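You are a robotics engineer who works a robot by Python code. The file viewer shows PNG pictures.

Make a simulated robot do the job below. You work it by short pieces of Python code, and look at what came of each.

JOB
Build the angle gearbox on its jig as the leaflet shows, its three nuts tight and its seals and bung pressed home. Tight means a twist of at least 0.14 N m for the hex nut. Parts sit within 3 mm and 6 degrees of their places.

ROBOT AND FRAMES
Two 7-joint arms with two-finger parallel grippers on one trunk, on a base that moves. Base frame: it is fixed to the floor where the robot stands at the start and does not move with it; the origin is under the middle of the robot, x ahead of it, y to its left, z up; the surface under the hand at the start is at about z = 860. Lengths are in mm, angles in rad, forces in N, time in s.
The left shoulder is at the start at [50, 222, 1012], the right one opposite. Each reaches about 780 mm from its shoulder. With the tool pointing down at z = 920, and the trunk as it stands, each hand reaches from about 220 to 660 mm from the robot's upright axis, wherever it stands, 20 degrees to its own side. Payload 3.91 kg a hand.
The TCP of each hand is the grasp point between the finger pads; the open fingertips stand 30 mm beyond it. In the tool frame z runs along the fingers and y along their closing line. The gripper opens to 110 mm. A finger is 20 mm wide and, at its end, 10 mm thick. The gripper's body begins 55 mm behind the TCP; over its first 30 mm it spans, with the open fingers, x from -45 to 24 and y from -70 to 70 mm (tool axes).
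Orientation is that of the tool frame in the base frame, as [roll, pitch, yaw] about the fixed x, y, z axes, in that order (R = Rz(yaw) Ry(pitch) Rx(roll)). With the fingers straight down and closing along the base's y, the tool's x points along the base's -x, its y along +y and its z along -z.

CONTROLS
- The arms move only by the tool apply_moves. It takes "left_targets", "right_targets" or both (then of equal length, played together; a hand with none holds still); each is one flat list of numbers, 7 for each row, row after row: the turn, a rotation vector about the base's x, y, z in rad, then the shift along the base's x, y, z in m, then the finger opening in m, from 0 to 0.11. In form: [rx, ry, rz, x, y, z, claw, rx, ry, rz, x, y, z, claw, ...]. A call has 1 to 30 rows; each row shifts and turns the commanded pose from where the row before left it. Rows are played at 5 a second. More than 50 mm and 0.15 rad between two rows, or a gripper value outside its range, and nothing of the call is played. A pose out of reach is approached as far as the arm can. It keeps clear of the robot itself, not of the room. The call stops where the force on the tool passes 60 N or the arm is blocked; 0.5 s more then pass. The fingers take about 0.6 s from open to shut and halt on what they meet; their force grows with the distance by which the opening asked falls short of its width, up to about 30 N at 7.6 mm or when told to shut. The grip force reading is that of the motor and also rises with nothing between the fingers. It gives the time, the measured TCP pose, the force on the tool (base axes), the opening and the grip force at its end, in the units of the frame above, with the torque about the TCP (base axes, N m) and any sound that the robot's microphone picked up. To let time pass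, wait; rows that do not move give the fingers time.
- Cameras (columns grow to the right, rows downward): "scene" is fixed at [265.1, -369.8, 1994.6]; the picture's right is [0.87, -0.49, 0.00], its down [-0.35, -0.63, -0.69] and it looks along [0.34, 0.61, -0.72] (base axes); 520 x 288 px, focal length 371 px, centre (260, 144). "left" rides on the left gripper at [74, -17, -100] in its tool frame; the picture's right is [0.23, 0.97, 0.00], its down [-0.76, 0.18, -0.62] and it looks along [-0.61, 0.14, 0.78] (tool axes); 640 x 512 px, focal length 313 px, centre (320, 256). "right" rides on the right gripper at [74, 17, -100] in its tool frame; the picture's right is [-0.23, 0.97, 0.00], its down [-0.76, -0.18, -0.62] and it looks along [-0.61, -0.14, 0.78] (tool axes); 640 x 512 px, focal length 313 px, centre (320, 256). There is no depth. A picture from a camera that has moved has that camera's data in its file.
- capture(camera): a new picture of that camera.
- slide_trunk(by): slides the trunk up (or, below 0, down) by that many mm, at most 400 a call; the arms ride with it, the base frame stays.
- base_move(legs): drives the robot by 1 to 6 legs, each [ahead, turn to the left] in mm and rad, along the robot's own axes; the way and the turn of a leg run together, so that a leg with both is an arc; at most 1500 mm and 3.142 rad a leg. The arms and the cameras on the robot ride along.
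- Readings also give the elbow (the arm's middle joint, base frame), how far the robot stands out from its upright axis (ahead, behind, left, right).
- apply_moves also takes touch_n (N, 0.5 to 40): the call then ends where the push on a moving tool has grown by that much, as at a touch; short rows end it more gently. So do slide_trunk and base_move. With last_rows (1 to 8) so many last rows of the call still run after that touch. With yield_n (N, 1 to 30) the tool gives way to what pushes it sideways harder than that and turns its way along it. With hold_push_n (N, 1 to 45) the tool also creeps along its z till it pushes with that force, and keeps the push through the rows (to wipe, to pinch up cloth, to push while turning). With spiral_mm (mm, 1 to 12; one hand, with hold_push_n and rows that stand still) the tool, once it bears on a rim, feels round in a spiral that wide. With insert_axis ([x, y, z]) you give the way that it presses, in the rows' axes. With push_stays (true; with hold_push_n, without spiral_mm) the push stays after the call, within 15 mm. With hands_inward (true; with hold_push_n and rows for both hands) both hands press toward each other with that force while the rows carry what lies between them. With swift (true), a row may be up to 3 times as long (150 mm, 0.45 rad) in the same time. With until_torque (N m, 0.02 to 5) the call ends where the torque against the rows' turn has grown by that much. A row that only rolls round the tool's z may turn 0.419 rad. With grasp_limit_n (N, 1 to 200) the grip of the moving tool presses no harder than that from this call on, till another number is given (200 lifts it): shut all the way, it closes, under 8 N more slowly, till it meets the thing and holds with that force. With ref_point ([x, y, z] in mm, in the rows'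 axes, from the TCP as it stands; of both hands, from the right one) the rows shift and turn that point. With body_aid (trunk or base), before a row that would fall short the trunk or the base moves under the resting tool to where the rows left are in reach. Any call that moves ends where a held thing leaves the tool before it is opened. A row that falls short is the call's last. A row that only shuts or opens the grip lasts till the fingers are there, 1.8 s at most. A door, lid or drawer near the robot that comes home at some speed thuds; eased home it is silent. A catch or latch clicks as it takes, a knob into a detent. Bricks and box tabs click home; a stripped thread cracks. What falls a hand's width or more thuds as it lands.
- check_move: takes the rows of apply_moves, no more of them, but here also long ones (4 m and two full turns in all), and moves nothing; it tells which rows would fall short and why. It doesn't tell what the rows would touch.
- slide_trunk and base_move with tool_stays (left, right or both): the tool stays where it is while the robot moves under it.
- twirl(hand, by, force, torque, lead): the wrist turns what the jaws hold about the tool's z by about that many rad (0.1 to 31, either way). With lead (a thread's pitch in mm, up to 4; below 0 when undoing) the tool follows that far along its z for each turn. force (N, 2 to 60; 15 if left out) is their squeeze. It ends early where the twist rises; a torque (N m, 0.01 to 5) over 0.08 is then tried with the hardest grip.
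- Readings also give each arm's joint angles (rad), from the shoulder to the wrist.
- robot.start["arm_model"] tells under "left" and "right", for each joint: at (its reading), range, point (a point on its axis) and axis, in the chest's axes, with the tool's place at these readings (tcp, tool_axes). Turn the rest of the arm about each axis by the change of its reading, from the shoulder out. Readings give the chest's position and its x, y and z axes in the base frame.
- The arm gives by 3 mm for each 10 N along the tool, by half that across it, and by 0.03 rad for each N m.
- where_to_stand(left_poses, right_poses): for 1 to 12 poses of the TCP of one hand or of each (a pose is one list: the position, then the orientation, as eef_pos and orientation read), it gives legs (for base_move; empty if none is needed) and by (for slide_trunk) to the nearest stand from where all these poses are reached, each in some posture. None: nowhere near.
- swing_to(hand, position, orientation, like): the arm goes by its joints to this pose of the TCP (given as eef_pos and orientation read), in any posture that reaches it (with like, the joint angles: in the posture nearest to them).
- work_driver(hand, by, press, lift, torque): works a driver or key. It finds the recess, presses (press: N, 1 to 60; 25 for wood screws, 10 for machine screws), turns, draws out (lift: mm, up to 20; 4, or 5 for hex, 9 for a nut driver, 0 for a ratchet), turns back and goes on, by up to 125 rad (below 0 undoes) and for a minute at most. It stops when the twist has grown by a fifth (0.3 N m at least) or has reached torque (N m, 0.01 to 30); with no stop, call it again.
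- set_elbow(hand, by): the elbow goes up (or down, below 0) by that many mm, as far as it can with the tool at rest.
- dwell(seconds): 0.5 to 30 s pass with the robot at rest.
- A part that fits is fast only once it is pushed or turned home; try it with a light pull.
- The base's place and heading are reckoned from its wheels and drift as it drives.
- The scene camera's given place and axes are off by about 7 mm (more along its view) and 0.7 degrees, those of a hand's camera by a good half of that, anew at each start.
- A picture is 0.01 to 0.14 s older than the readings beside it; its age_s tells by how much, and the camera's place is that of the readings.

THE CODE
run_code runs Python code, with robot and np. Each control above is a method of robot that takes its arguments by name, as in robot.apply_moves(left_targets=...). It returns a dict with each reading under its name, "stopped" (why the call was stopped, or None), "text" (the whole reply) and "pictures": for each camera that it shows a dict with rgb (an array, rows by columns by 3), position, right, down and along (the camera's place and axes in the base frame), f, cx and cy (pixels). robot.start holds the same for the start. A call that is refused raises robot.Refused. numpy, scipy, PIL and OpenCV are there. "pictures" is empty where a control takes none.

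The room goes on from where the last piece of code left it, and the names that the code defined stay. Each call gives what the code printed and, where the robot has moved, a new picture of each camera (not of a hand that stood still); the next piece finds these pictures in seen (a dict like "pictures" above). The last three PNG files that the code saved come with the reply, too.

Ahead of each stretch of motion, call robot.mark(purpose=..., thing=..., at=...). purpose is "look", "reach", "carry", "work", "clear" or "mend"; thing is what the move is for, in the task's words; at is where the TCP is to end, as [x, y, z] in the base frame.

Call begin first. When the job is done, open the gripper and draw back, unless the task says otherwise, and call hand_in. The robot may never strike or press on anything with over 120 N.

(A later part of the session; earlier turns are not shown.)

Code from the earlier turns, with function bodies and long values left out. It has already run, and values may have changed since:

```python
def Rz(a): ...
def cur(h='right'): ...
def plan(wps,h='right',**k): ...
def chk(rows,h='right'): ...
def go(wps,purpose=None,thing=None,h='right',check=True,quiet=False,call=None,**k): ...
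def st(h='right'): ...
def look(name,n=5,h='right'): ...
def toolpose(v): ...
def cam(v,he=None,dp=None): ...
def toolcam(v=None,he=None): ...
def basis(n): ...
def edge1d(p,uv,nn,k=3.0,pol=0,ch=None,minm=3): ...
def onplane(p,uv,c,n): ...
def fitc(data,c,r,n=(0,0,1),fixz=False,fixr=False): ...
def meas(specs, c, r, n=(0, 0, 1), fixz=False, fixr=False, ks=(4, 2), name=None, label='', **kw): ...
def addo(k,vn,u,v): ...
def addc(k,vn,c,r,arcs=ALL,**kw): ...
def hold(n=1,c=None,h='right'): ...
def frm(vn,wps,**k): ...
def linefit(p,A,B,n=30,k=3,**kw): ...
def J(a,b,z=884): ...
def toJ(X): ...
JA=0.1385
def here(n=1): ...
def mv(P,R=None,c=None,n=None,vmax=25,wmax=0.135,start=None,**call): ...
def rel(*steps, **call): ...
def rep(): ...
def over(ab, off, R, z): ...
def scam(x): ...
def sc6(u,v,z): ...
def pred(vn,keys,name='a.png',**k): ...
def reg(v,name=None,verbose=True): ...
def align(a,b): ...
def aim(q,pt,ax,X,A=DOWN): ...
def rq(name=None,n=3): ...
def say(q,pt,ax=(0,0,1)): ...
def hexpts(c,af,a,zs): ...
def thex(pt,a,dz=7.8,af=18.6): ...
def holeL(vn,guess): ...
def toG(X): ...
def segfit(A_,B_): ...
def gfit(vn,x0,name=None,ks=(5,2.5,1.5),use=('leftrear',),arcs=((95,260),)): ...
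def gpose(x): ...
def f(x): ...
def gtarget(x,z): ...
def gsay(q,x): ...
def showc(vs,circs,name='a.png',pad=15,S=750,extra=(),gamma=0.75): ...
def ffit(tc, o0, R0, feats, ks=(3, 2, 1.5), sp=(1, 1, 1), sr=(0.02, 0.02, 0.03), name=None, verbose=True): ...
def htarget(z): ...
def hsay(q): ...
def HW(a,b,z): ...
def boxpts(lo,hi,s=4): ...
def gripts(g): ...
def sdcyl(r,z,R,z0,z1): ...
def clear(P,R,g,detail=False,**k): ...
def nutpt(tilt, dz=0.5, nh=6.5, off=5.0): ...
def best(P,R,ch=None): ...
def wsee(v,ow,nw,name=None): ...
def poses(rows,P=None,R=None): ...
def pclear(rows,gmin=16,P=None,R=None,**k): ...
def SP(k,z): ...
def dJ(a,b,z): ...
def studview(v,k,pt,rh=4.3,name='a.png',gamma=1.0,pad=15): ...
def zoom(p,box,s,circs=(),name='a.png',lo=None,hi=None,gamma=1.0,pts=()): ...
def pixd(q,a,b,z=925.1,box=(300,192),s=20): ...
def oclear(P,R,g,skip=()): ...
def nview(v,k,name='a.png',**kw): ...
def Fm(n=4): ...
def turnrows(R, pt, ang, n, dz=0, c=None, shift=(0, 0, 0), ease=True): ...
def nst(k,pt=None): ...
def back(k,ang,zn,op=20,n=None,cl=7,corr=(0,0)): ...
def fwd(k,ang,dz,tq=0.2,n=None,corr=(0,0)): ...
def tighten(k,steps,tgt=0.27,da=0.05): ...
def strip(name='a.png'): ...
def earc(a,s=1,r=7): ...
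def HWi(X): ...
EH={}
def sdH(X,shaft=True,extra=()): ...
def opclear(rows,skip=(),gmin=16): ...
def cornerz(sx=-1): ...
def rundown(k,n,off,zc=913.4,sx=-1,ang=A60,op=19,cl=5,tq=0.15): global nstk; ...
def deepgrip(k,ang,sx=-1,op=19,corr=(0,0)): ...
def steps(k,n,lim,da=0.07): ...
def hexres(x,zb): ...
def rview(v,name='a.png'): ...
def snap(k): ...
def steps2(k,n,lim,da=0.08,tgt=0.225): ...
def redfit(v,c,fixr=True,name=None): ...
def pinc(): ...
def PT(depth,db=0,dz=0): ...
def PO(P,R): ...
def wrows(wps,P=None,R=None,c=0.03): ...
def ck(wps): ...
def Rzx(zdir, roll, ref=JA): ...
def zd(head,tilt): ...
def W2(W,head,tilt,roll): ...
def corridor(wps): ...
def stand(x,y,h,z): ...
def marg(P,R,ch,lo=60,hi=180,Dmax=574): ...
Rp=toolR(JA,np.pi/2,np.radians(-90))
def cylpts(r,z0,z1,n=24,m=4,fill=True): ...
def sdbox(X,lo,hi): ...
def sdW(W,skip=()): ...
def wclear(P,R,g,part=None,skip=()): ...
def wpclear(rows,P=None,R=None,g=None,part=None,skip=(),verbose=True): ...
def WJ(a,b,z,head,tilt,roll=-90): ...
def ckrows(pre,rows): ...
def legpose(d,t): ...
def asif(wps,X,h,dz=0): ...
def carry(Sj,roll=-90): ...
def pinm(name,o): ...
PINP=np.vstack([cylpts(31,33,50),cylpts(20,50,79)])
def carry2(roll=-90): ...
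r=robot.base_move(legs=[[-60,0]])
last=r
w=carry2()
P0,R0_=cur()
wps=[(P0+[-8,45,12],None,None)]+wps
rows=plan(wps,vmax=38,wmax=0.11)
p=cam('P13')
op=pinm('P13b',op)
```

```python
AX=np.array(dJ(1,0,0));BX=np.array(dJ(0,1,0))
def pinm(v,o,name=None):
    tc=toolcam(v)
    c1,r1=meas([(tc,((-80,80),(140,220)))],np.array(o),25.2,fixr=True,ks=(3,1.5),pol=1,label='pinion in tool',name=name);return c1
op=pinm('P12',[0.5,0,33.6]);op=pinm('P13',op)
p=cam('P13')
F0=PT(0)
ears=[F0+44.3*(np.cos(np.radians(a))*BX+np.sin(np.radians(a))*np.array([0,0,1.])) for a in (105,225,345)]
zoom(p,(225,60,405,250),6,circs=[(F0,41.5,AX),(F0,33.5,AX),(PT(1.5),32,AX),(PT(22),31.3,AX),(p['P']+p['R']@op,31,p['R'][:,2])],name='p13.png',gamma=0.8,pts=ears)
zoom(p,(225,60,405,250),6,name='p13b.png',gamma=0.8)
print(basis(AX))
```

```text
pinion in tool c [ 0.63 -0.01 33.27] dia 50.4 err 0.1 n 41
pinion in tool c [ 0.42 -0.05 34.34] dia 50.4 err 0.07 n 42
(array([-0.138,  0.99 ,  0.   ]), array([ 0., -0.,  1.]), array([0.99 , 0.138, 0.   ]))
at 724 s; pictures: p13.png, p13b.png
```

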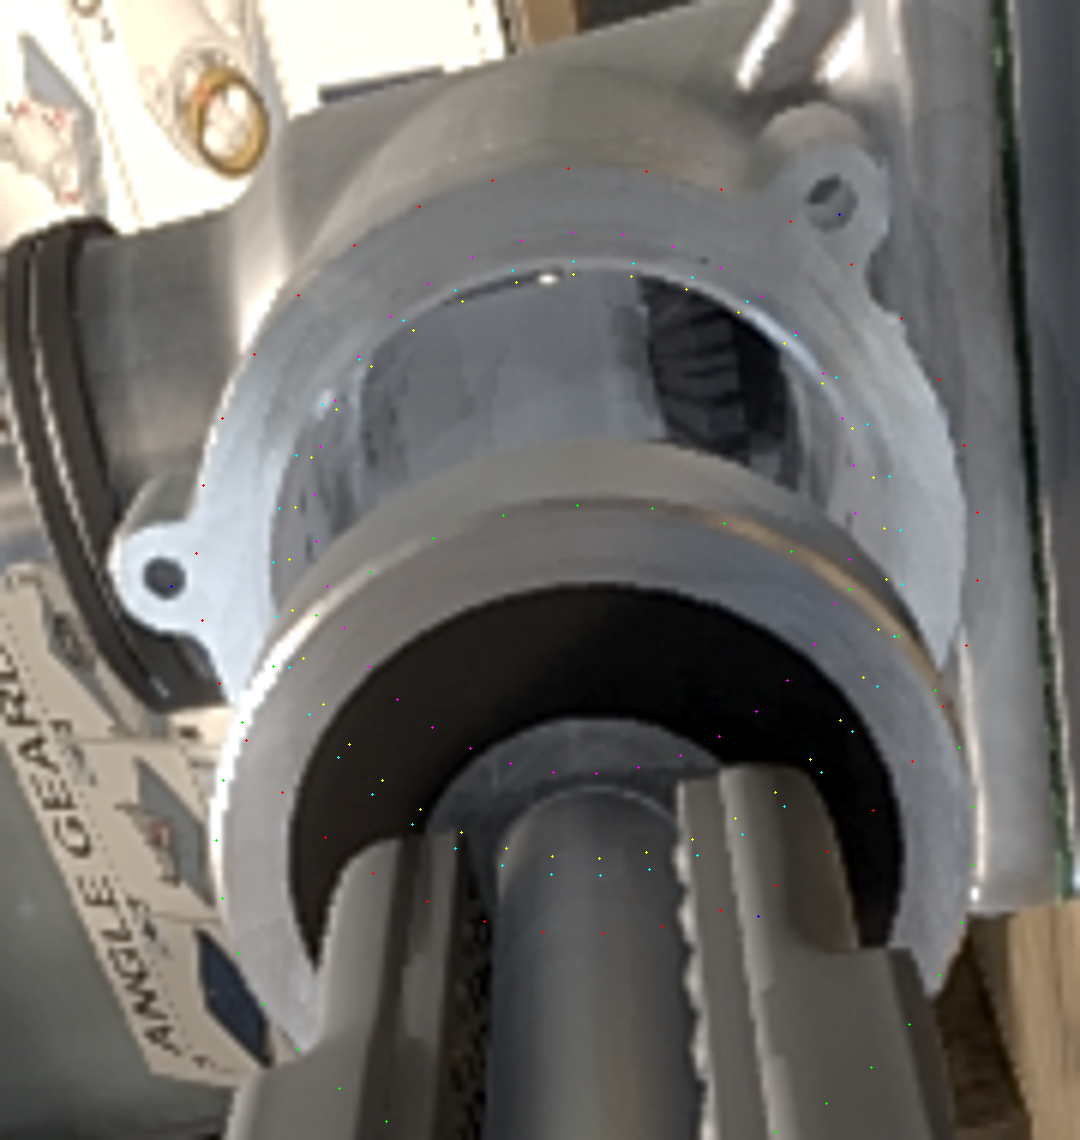

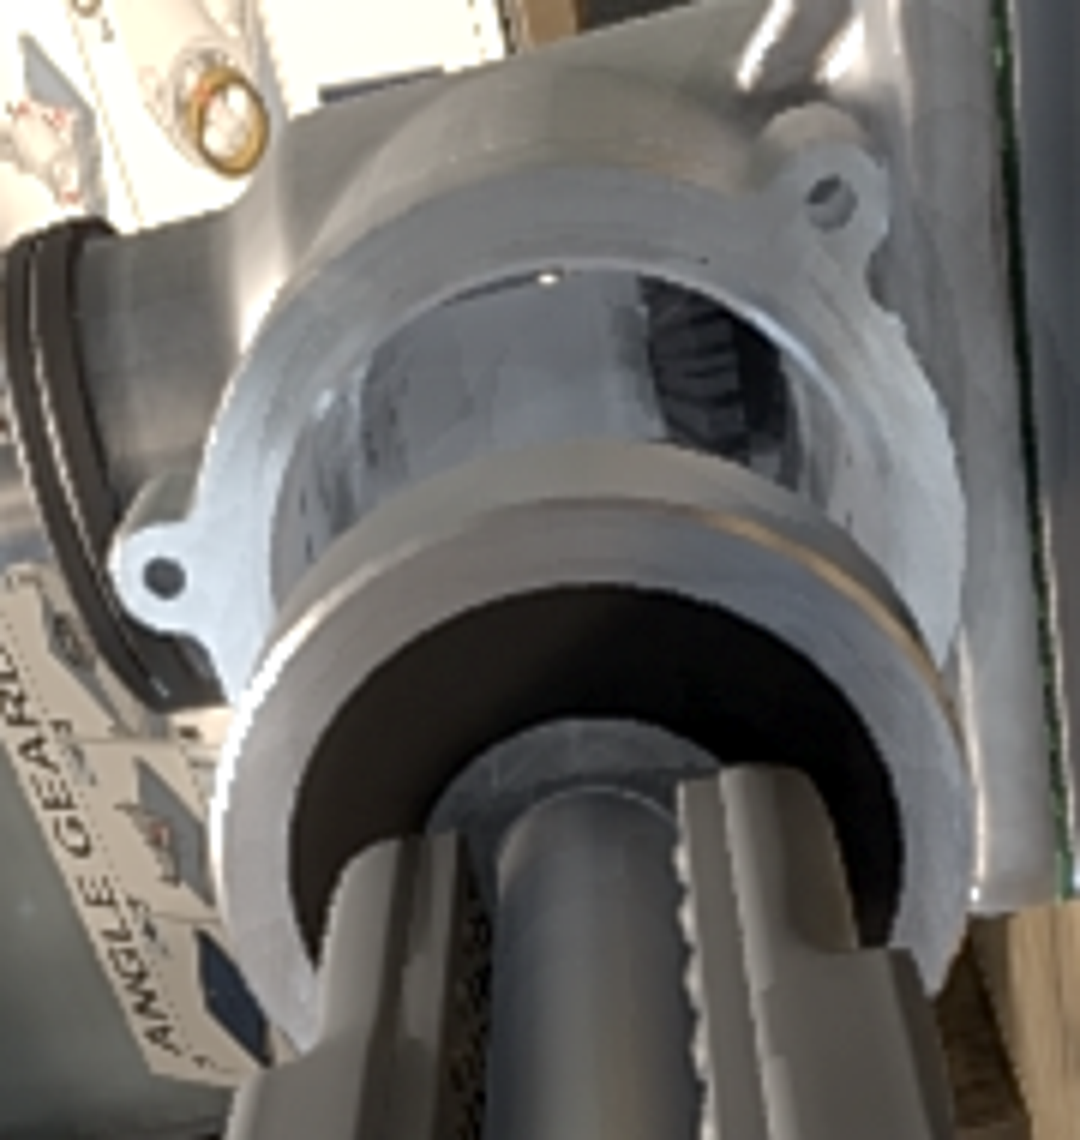

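```python
print(EH if 'EH' in globals() else None)
RJ=Rz(JA);ex=np.array([1.,0,0])
def earp(a,r=44.3): return np.array([0,r*np.cos(np.radians(a)),r*np.sin(np.radians(a))])
PFt=[(np.zeros(3),41.3,ex,((120,210),(245,300)),0,3),(np.zeros(3),33.6,ex,((110,260),),0,3),(earp(105),2.2,ex,((0,360),),1,20),(earp(225),2.3,ex,((0,360),),1,20)]
p=cam('P13')
o0=PT(0)+[0,-0.7,0.8]
for f in PFt:
    meas([(p,f[3])],o0+RJ@f[0],f[1],AX,fixz=True,ks=(2.5,1.5),pol=f[4],step=f[5],minm=1.2,label=str(f[1]))
o,R=ffit(p,o0,RJ,PFt,sp=(2,2,2),sr=(0.01,0.003,0.003),name='pf.png')
print('port',toJ(o).round(2),'hand',toJ(p['P']+p['R']@op).round(2))
```

```text
{'right': array([-83.871, -31.534,  23.355]), 'left': array([-83.662,  42.915,  43.019]), 'top': array([-83.441, -11.329,  97.236])}
41.3 c [466.97 705.74 952.78] dia 82.09 err 0.17 n 46
33.6 c [466.77 707.21 952.75] dia 67.19 err 0.21 n 44
2.2 c [468.59 694.12 995.13] dia 4.39 err 0.03 n 18
2.3 c [471.33 674.46 921.27] dia 4.63 err 0.08 n 18
fit d [1.77 0.76 0.05] deg [ 0.07 -0.    0.  ] err 0.33 [[46, 32, 18, 18]]
port [-81.39   0.43 952.75] hand [-142.29    0.97  952.37]
at 724 s; pictures: pf.png
```

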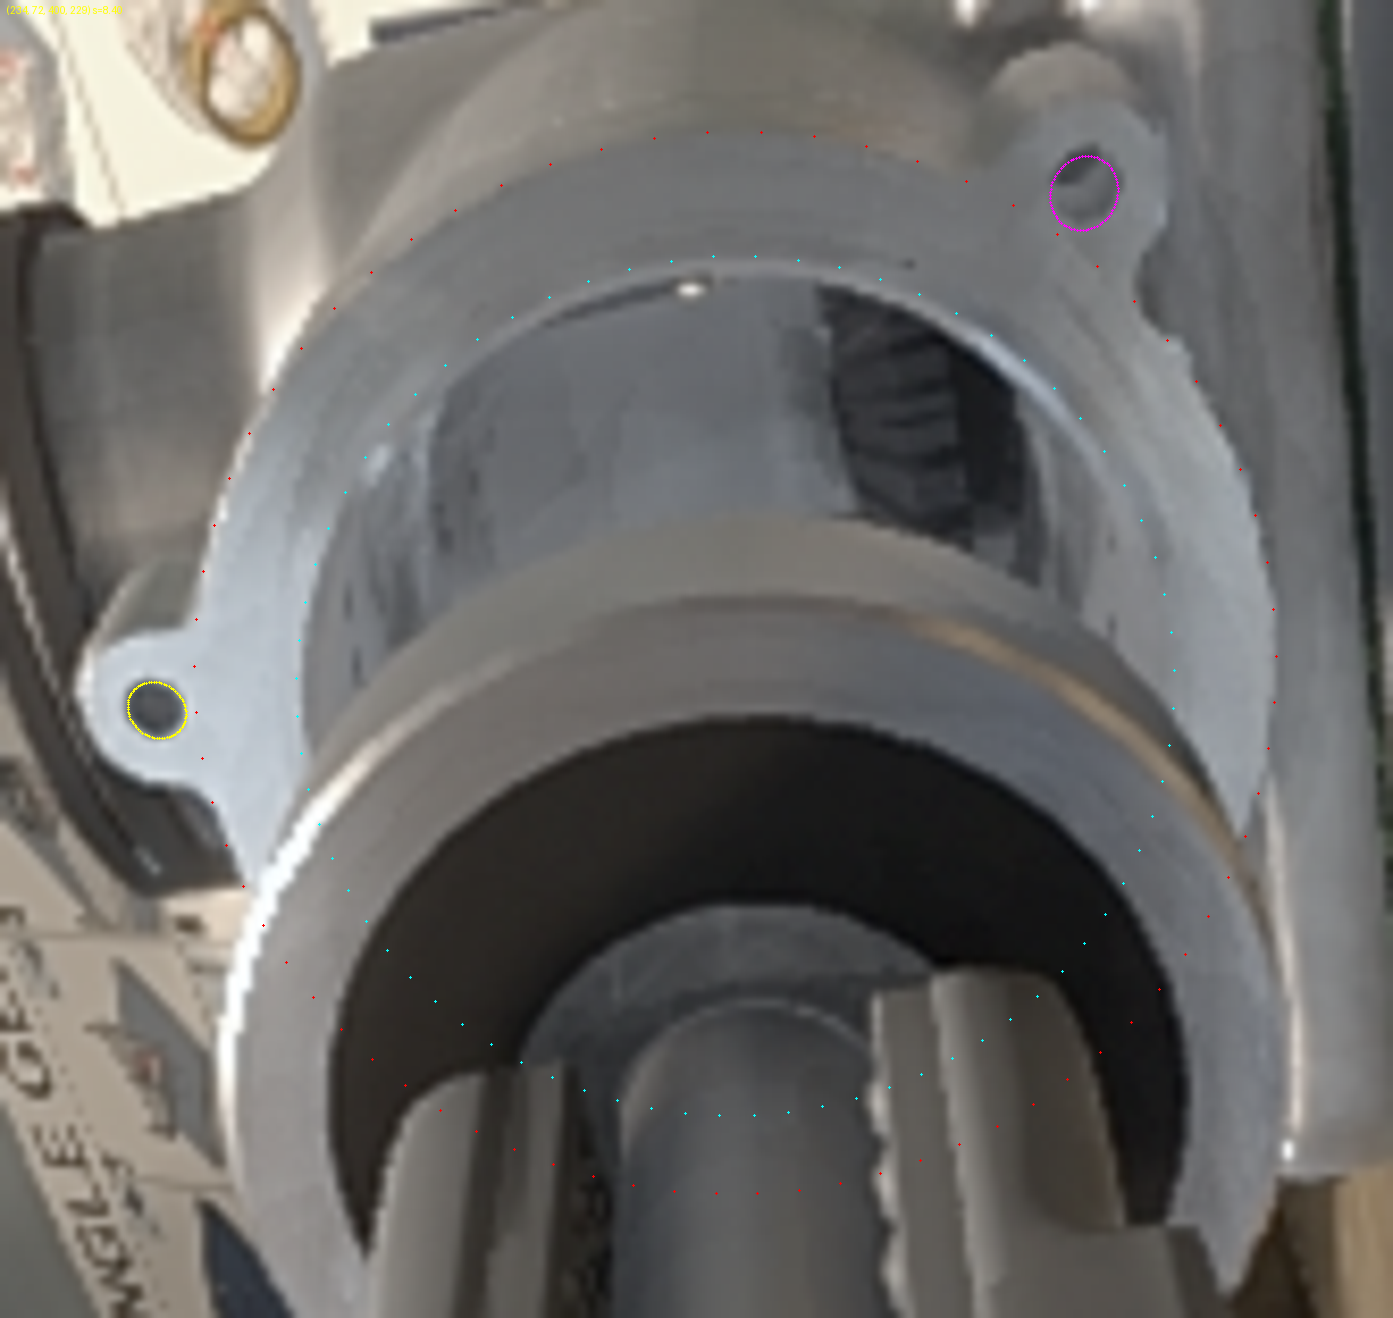

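```python
q=here()
tgt=q['P']+dJ(38,-0.8,0.2)
q=mv(tgt,Rp,vmax=14,start=q,touch_n=5)
def portsee(name,o0,feats=PFt):
    look(name);p=cam(name)
    o,R=ffit(p,o0,RJ,feats,sp=(1,2,2),sr=(0.01,0.003,0.003),name=name+'f.png')
    return p,o
PFe=[PFt[2],PFt[3],(np.zeros(3),41.1,ex,((120,210),(245,280)),0,3)]
p,o=portsee('P14',J(-82.3,0,952.75),PFe)
op=pinm('P14',op)
print('port',toJ(o).round(2),'bearing front',toJ(p['P']+p['R']@(op+[0,0,16])).round(2),(RJ.T@p['R'][:,2]).round(4))
```

```text
now [412.47 698.39 952.44] J [-138.25    0.09  952.44] z [0.99  0.141 0.005] F [0.6, 0.0, -3.8] T [-0.02, 0.19, 0.0] gap 15.3 None
fit d [0.08 0.64 0.14] deg [ 0.13 -0.01 -0.02] err 0.29 [[18, 18, 40]]
pinion in tool c [ 0.52 -0.03 34.05] dia 50.4 err 0.05 n 41
port [-82.14   0.62 952.89] bearing front [-88.2   -0.28 952.7 ] [1.    0.003 0.005]
at 726 s; pictures: scene, right, P14f.png
```

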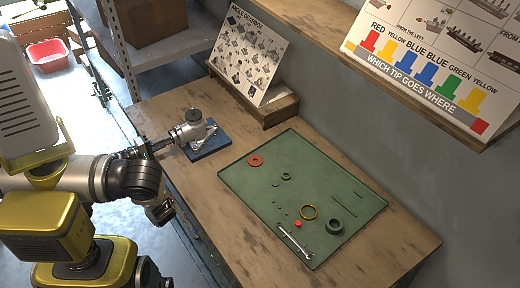

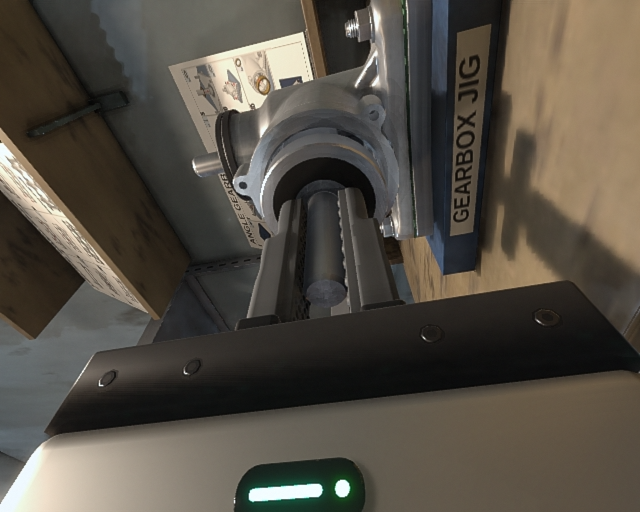

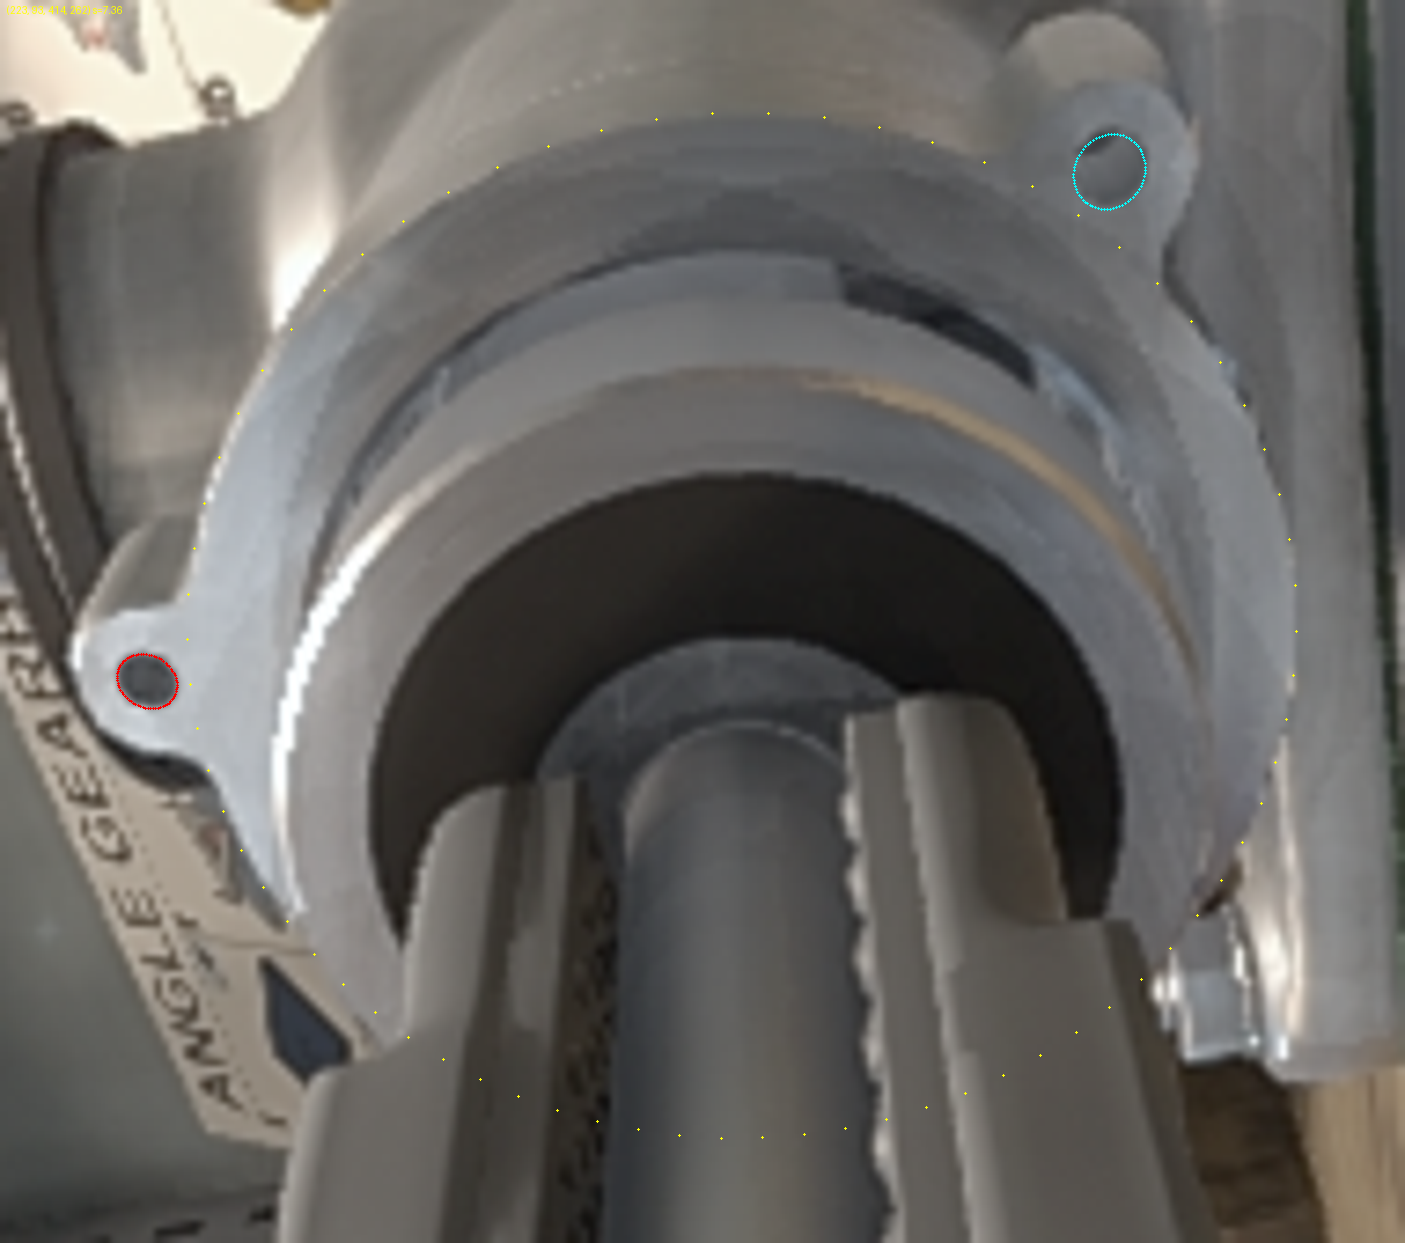

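```python
q=rel(dJ(3,0.5,0),dJ(3,0.2,0),dJ(4,0,0),dJ(4,0,0),dJ(4,0,0),dJ(4,0,0),dJ(3,0,0),(0,0,0),(0,0,0),touch_n=6)
print(last.get('right_mean force'))
p,o=portsee('P15',J(-82.3,0.4,952.8),PFe)
op=pinm('P15',op)
print('port',toJ(o).round(2),'bearing front',toJ(p['P']+p['R']@(op+[0,0,16])).round(2),(RJ.T@p['R'][:,2]).round(4))
```

```text
now [436.44 703.22 952.18] J [-113.85    1.57  952.18] z [0.99  0.14  0.004] F [-0.8, -0.6, -4.9] T [-0.05, 0.16, -0.05] gap 15.3 gf 30.1 None
[-0.4, -0.48, -4.83]
fit d [ 0.16  0.43 -0.31] deg [ 0.13 -0.02 -0.02] err 0.23 [[18, 16, 41]]
pinion in tool c [ 0.51 -0.01 34.08] dia 50.4 err 0.06 n 41
port [-82.09   0.8  952.49] bearing front [-63.77   1.14 952.39] [1.    0.002 0.004]
at 728 s; pictures: scene, right, P15f.png
```

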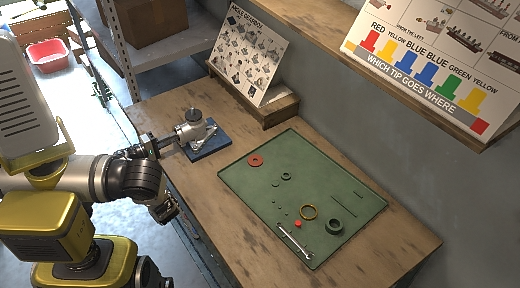

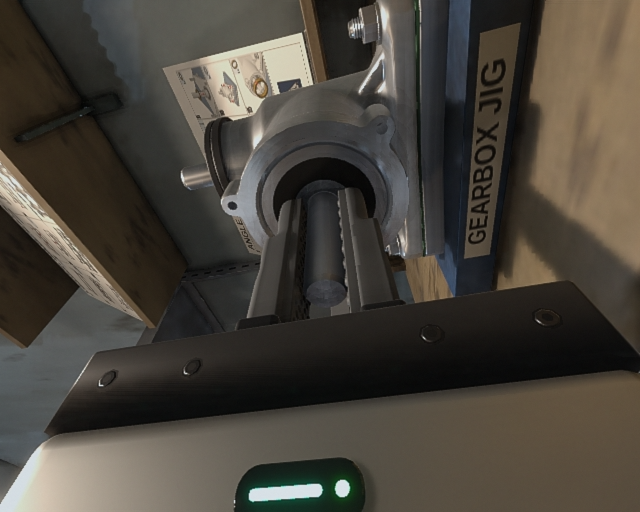

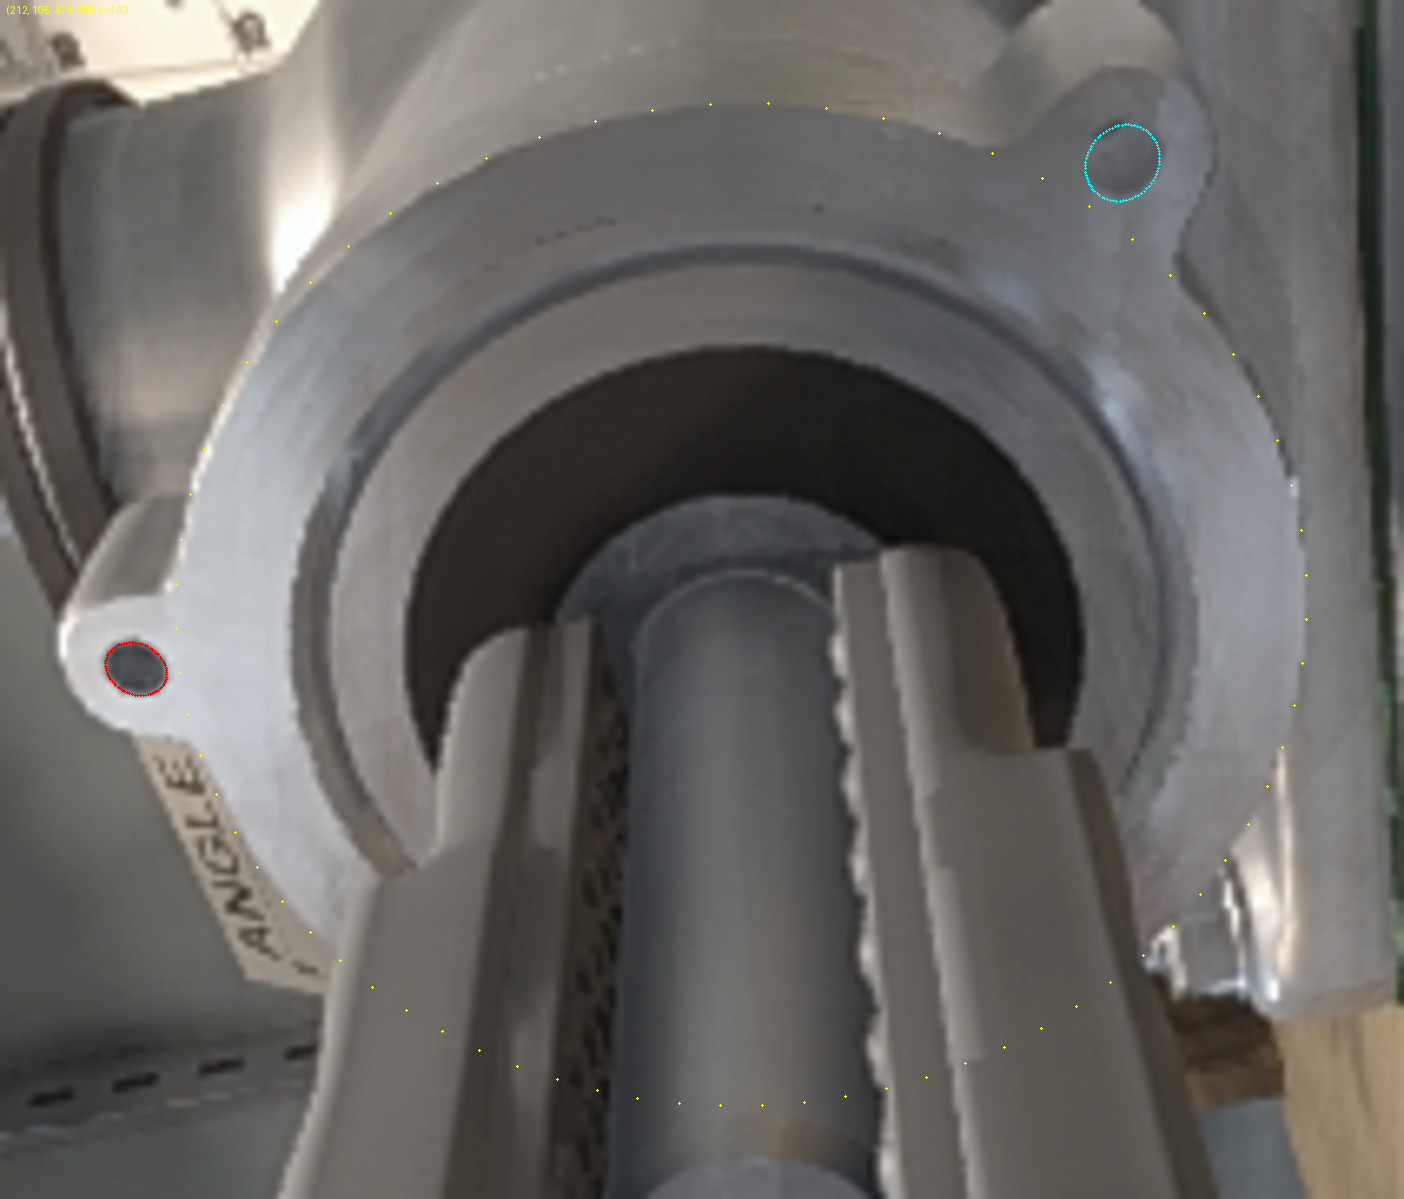

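```python
q=rel(dJ(2,-0.3,0),*[dJ(2.5,0,0)]*6,*[dJ(1.5,0,0)]*6,touch_n=7)
p,o=portsee('P16',J(-82.2,0.6,952.6),PFe)
print('port',toJ(o).round(2),'bearing back',toJ(p['P']+p['R']@op).round(2),'depth',(toJ(p['P']+p['R']@op)-toJ(o)).round(2))
print(pinm('P16',op,name='p16.png'))
```

```text
now [458.68 705.22 952.35] J [-91.54   0.48 952.35] z [0.99  0.141 0.   ] F [-1.4, -1.1, -3.9] T [-0.12, 0.39, -0.03] gap 15.3 gf 30.2 stopped in row 13 (right hand): the force on the tool changed by as much as was asked; the commanded pose now lies on the row's line, as far along as the tool got
   > heard: snap
fit d [ 0.26 -0.38 -0.15] deg [ 0.17 -0.28 -0.01] err 0.31 [[18, 17, 42]]
port [-82.     0.19 952.45] bearing back [-57.46   0.06 952.37] depth [24.54 -0.13 -0.08]
pinion in tool c [ 0.57  0.   34.07] dia 50.4 err 0.13 n 23
[ 0.573  0.003 34.071]
at 731 s; pictures: scene, right, P16f.png, p16.png
```

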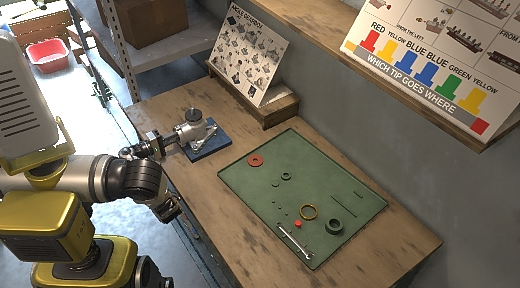

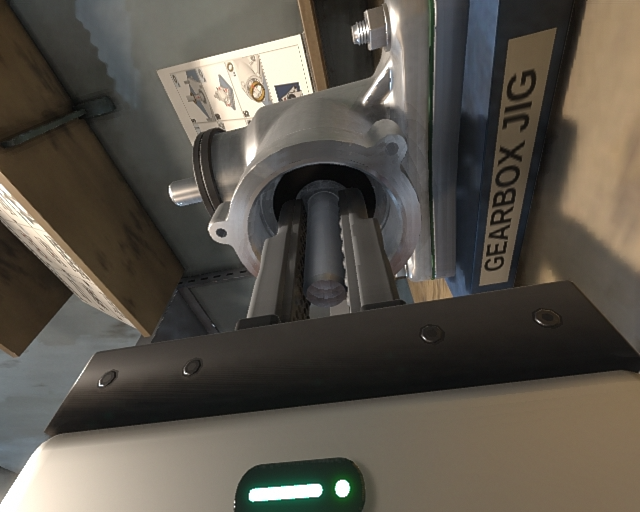

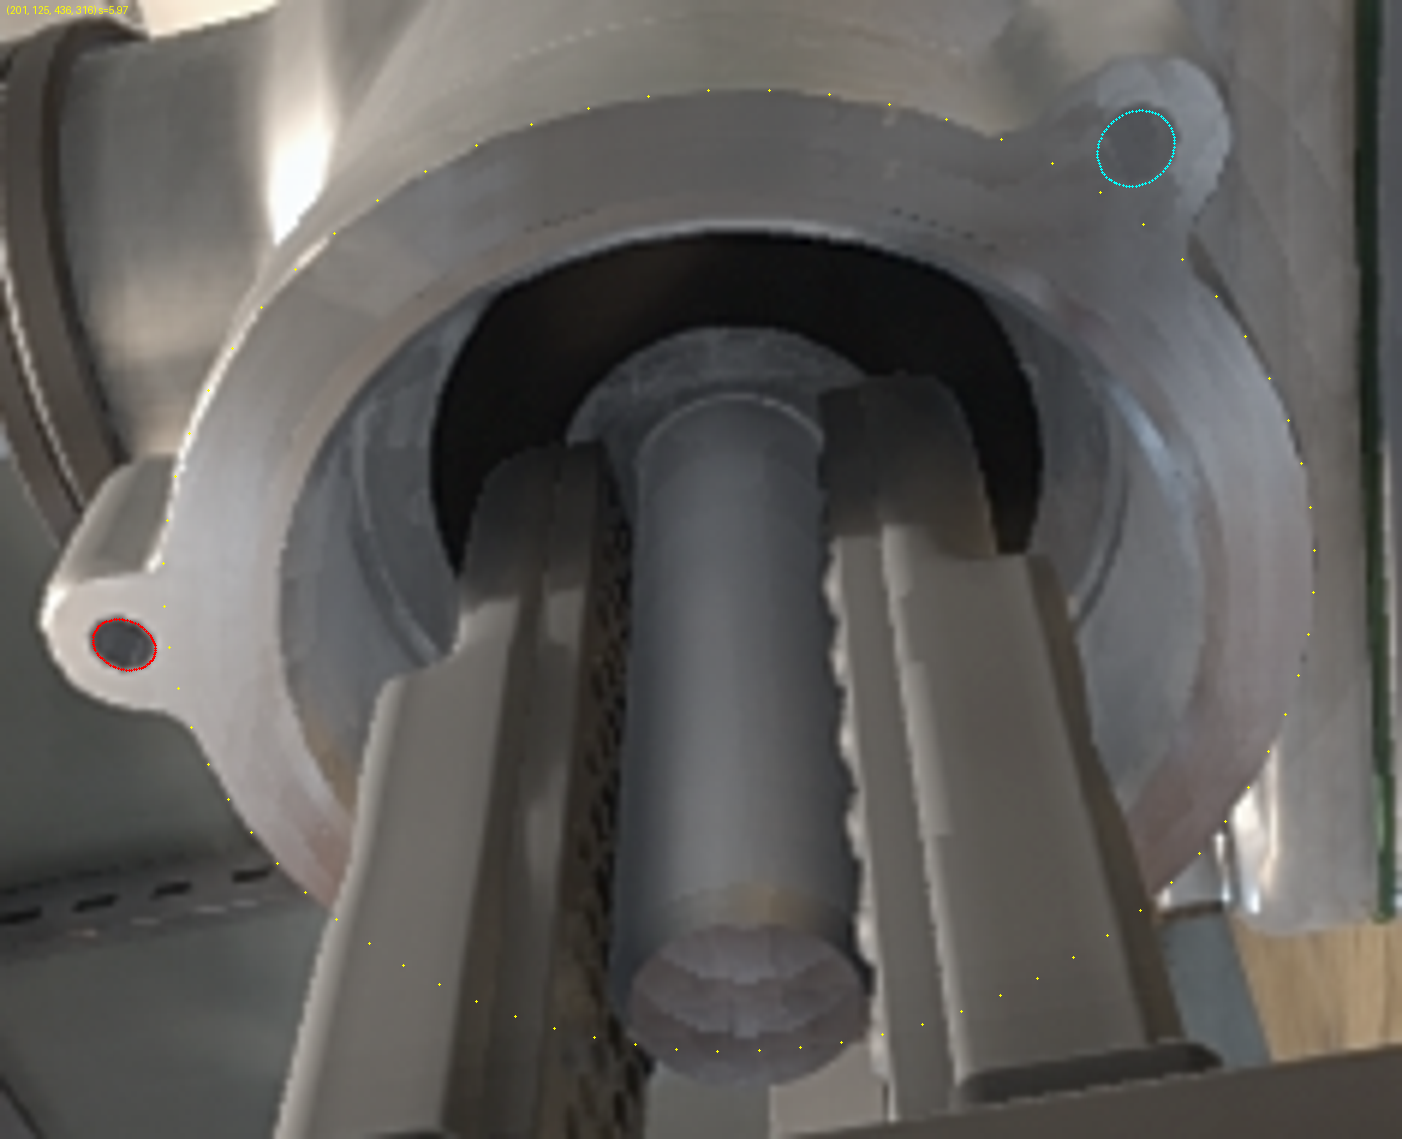

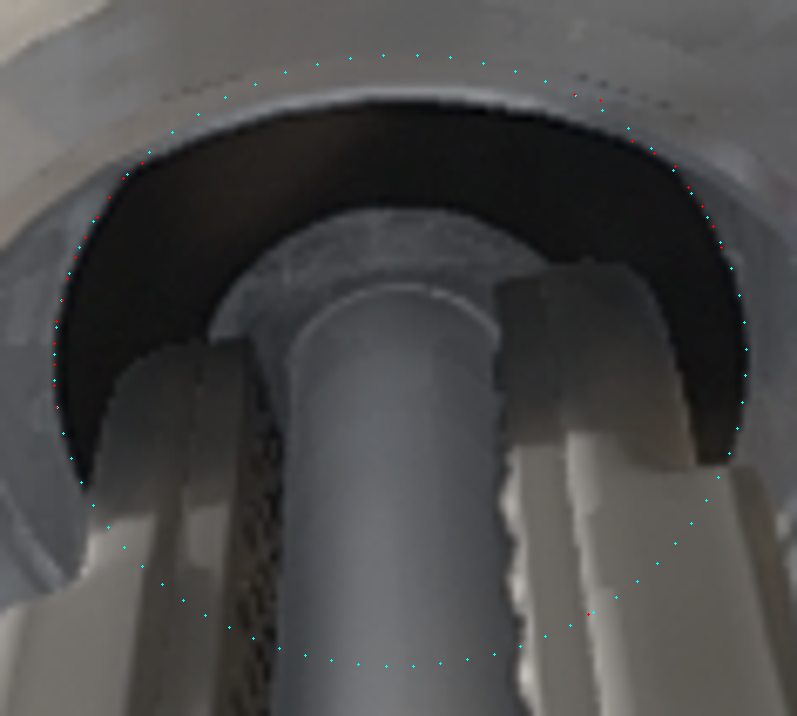

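```python
robot.mark(purpose='work',thing='pinion assembly',at=[459.5,705.3,952.3])
q=rel(*[dJ(1.3,0,0)]*5,touch_n=14)
p,o=portsee('P17',J(-82.1,0.3,952.5),PFe)
op2=pinm('P17',op)
print('depth',(toJ(p['P']+p['R']@op2)-toJ(o)).round(2))
```

```text
now [459.83 706.03 952.91] J [-90.29   1.12 952.91] z [0.99  0.141 0.001] F [-10.7, -1.4, -4.0] T [-0.03, 0.31, -0.12] gap 15.3 gf 29.8 None
fit d [1.21 0.68 0.5 ] deg [ 0.13 -0.27 -0.01] err 0.32 [[18, 17, 42]]
pinion in tool c [ 0.57  0.01 34.1 ] dia 50.4 err 0.14 n 23
depth [24.62 -0.17 -0.08]
at 733 s; pictures: scene, P17f.png
```

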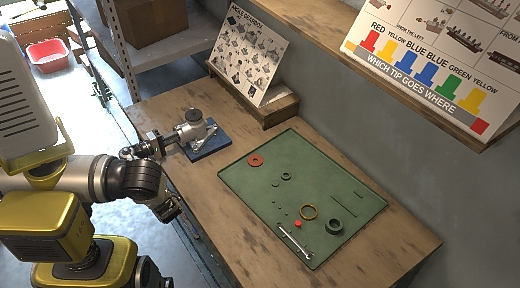

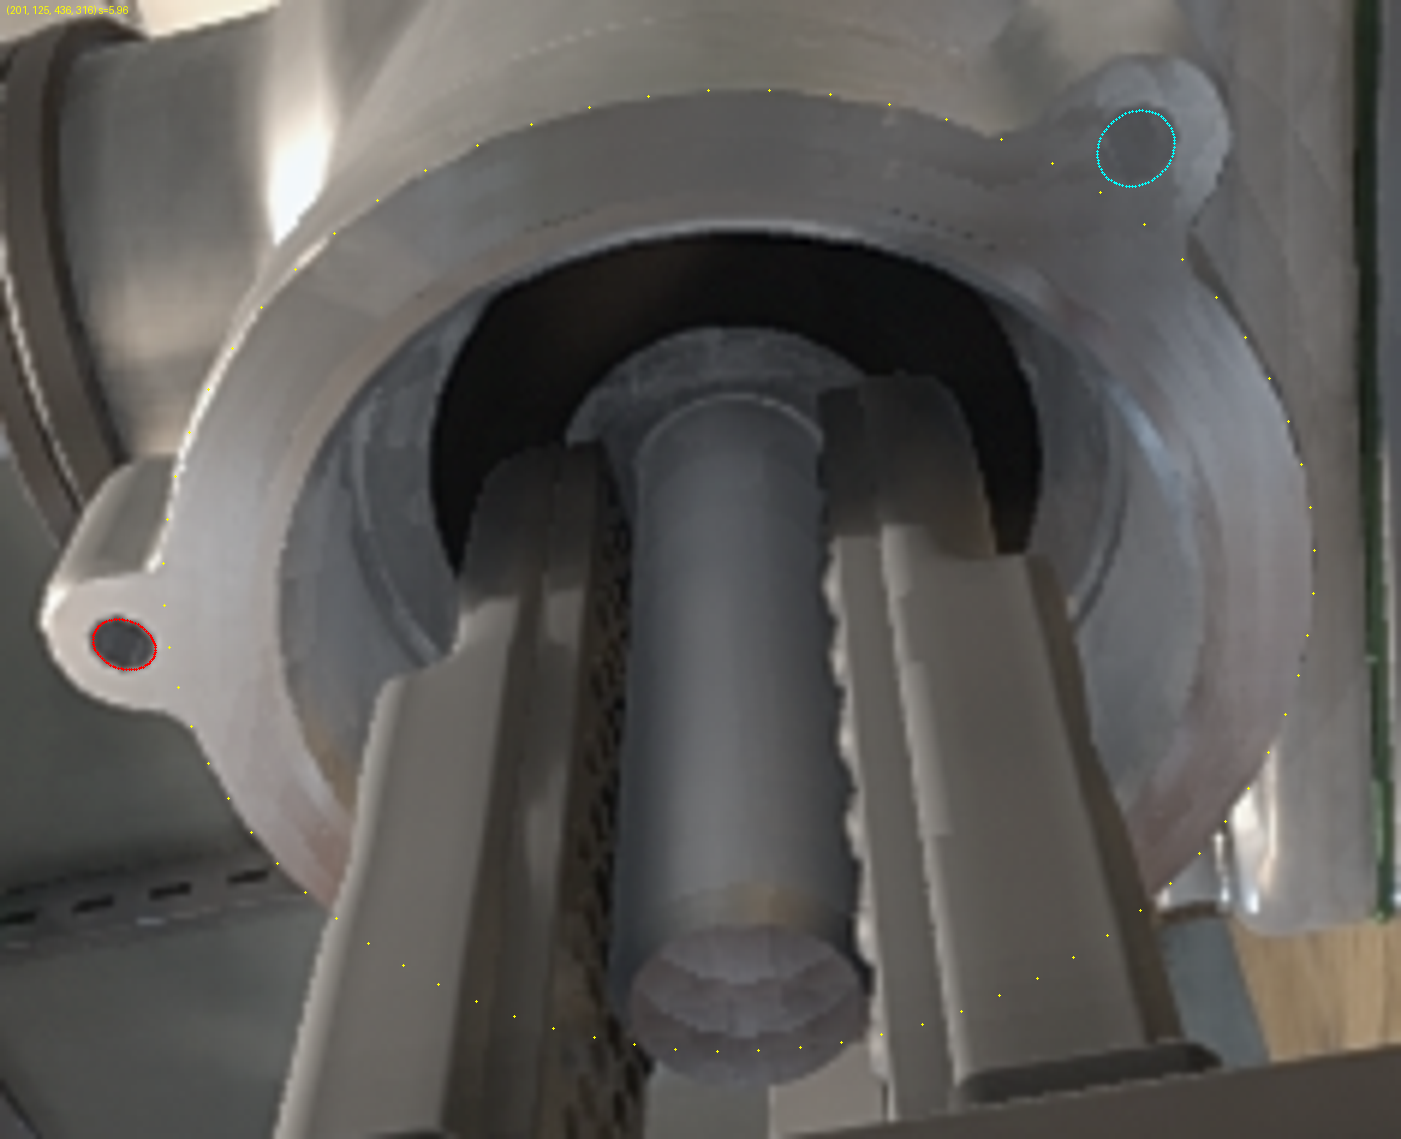

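```python
robot.mark(purpose='clear',thing='pinion assembly',at=[float(x) for x in PT(-75)])
q=rel(dJ(-5.5,0,0),(0,0,0,25),(0,0,0,25),dJ(-8,0,0),dJ(-18,0,0),dJ(-22,0,0),dJ(-14,0,0),dJ(-5,0,0))
p,o=portsee('P18',J(-82.1,0.3,952.5),PFe)
c,r=meas([(p,((0,360),))],o+AX*24.6,25.2,AX,fixr=True,ks=(3,1.5),pol=1,label='dark');print(toJ(c)-toJ(o))
c2,r=meas([(p,((0,360),))],o+AX*24.6,14.7,AX,fixz=True,ks=(3,1.5),pol=-1,label='dark in');print(toJ(c2)-toJ(o))
zoom(p,(225,70,410,260),6,circs=[(o-AX*35.5,7.5,AX),(o+AX*24.6,25.2,AX),(o+AX*24,31,AX),(o+AX*1.5,32,AX)],name='p18.png',gamma=0.8)
```

```text
now [393.26 695.56 953.38] J [-157.67   -0.05  953.38] z [0.99  0.141 0.008] F [-0.1, -0.2, 0.4] T [0.02, 0.0, -0.03] gap 24.6 gf 0.0 None
fit d [ 0.43 -0.17  0.56] deg [-0.   -0.02 -0.01] err 0.22 [[18, 18, 39]]
dark c [492.7  709.54 952.95] dia 50.4 err 0.1 n 81
[24.444 -0.008 -0.104]
dark in c [492.83 709.71 952.99] dia 29.49 err 0.07 n 74
[24.6    0.135 -0.064]
at 735 s; pictures: scene, right, P18f.png, p18.png
```

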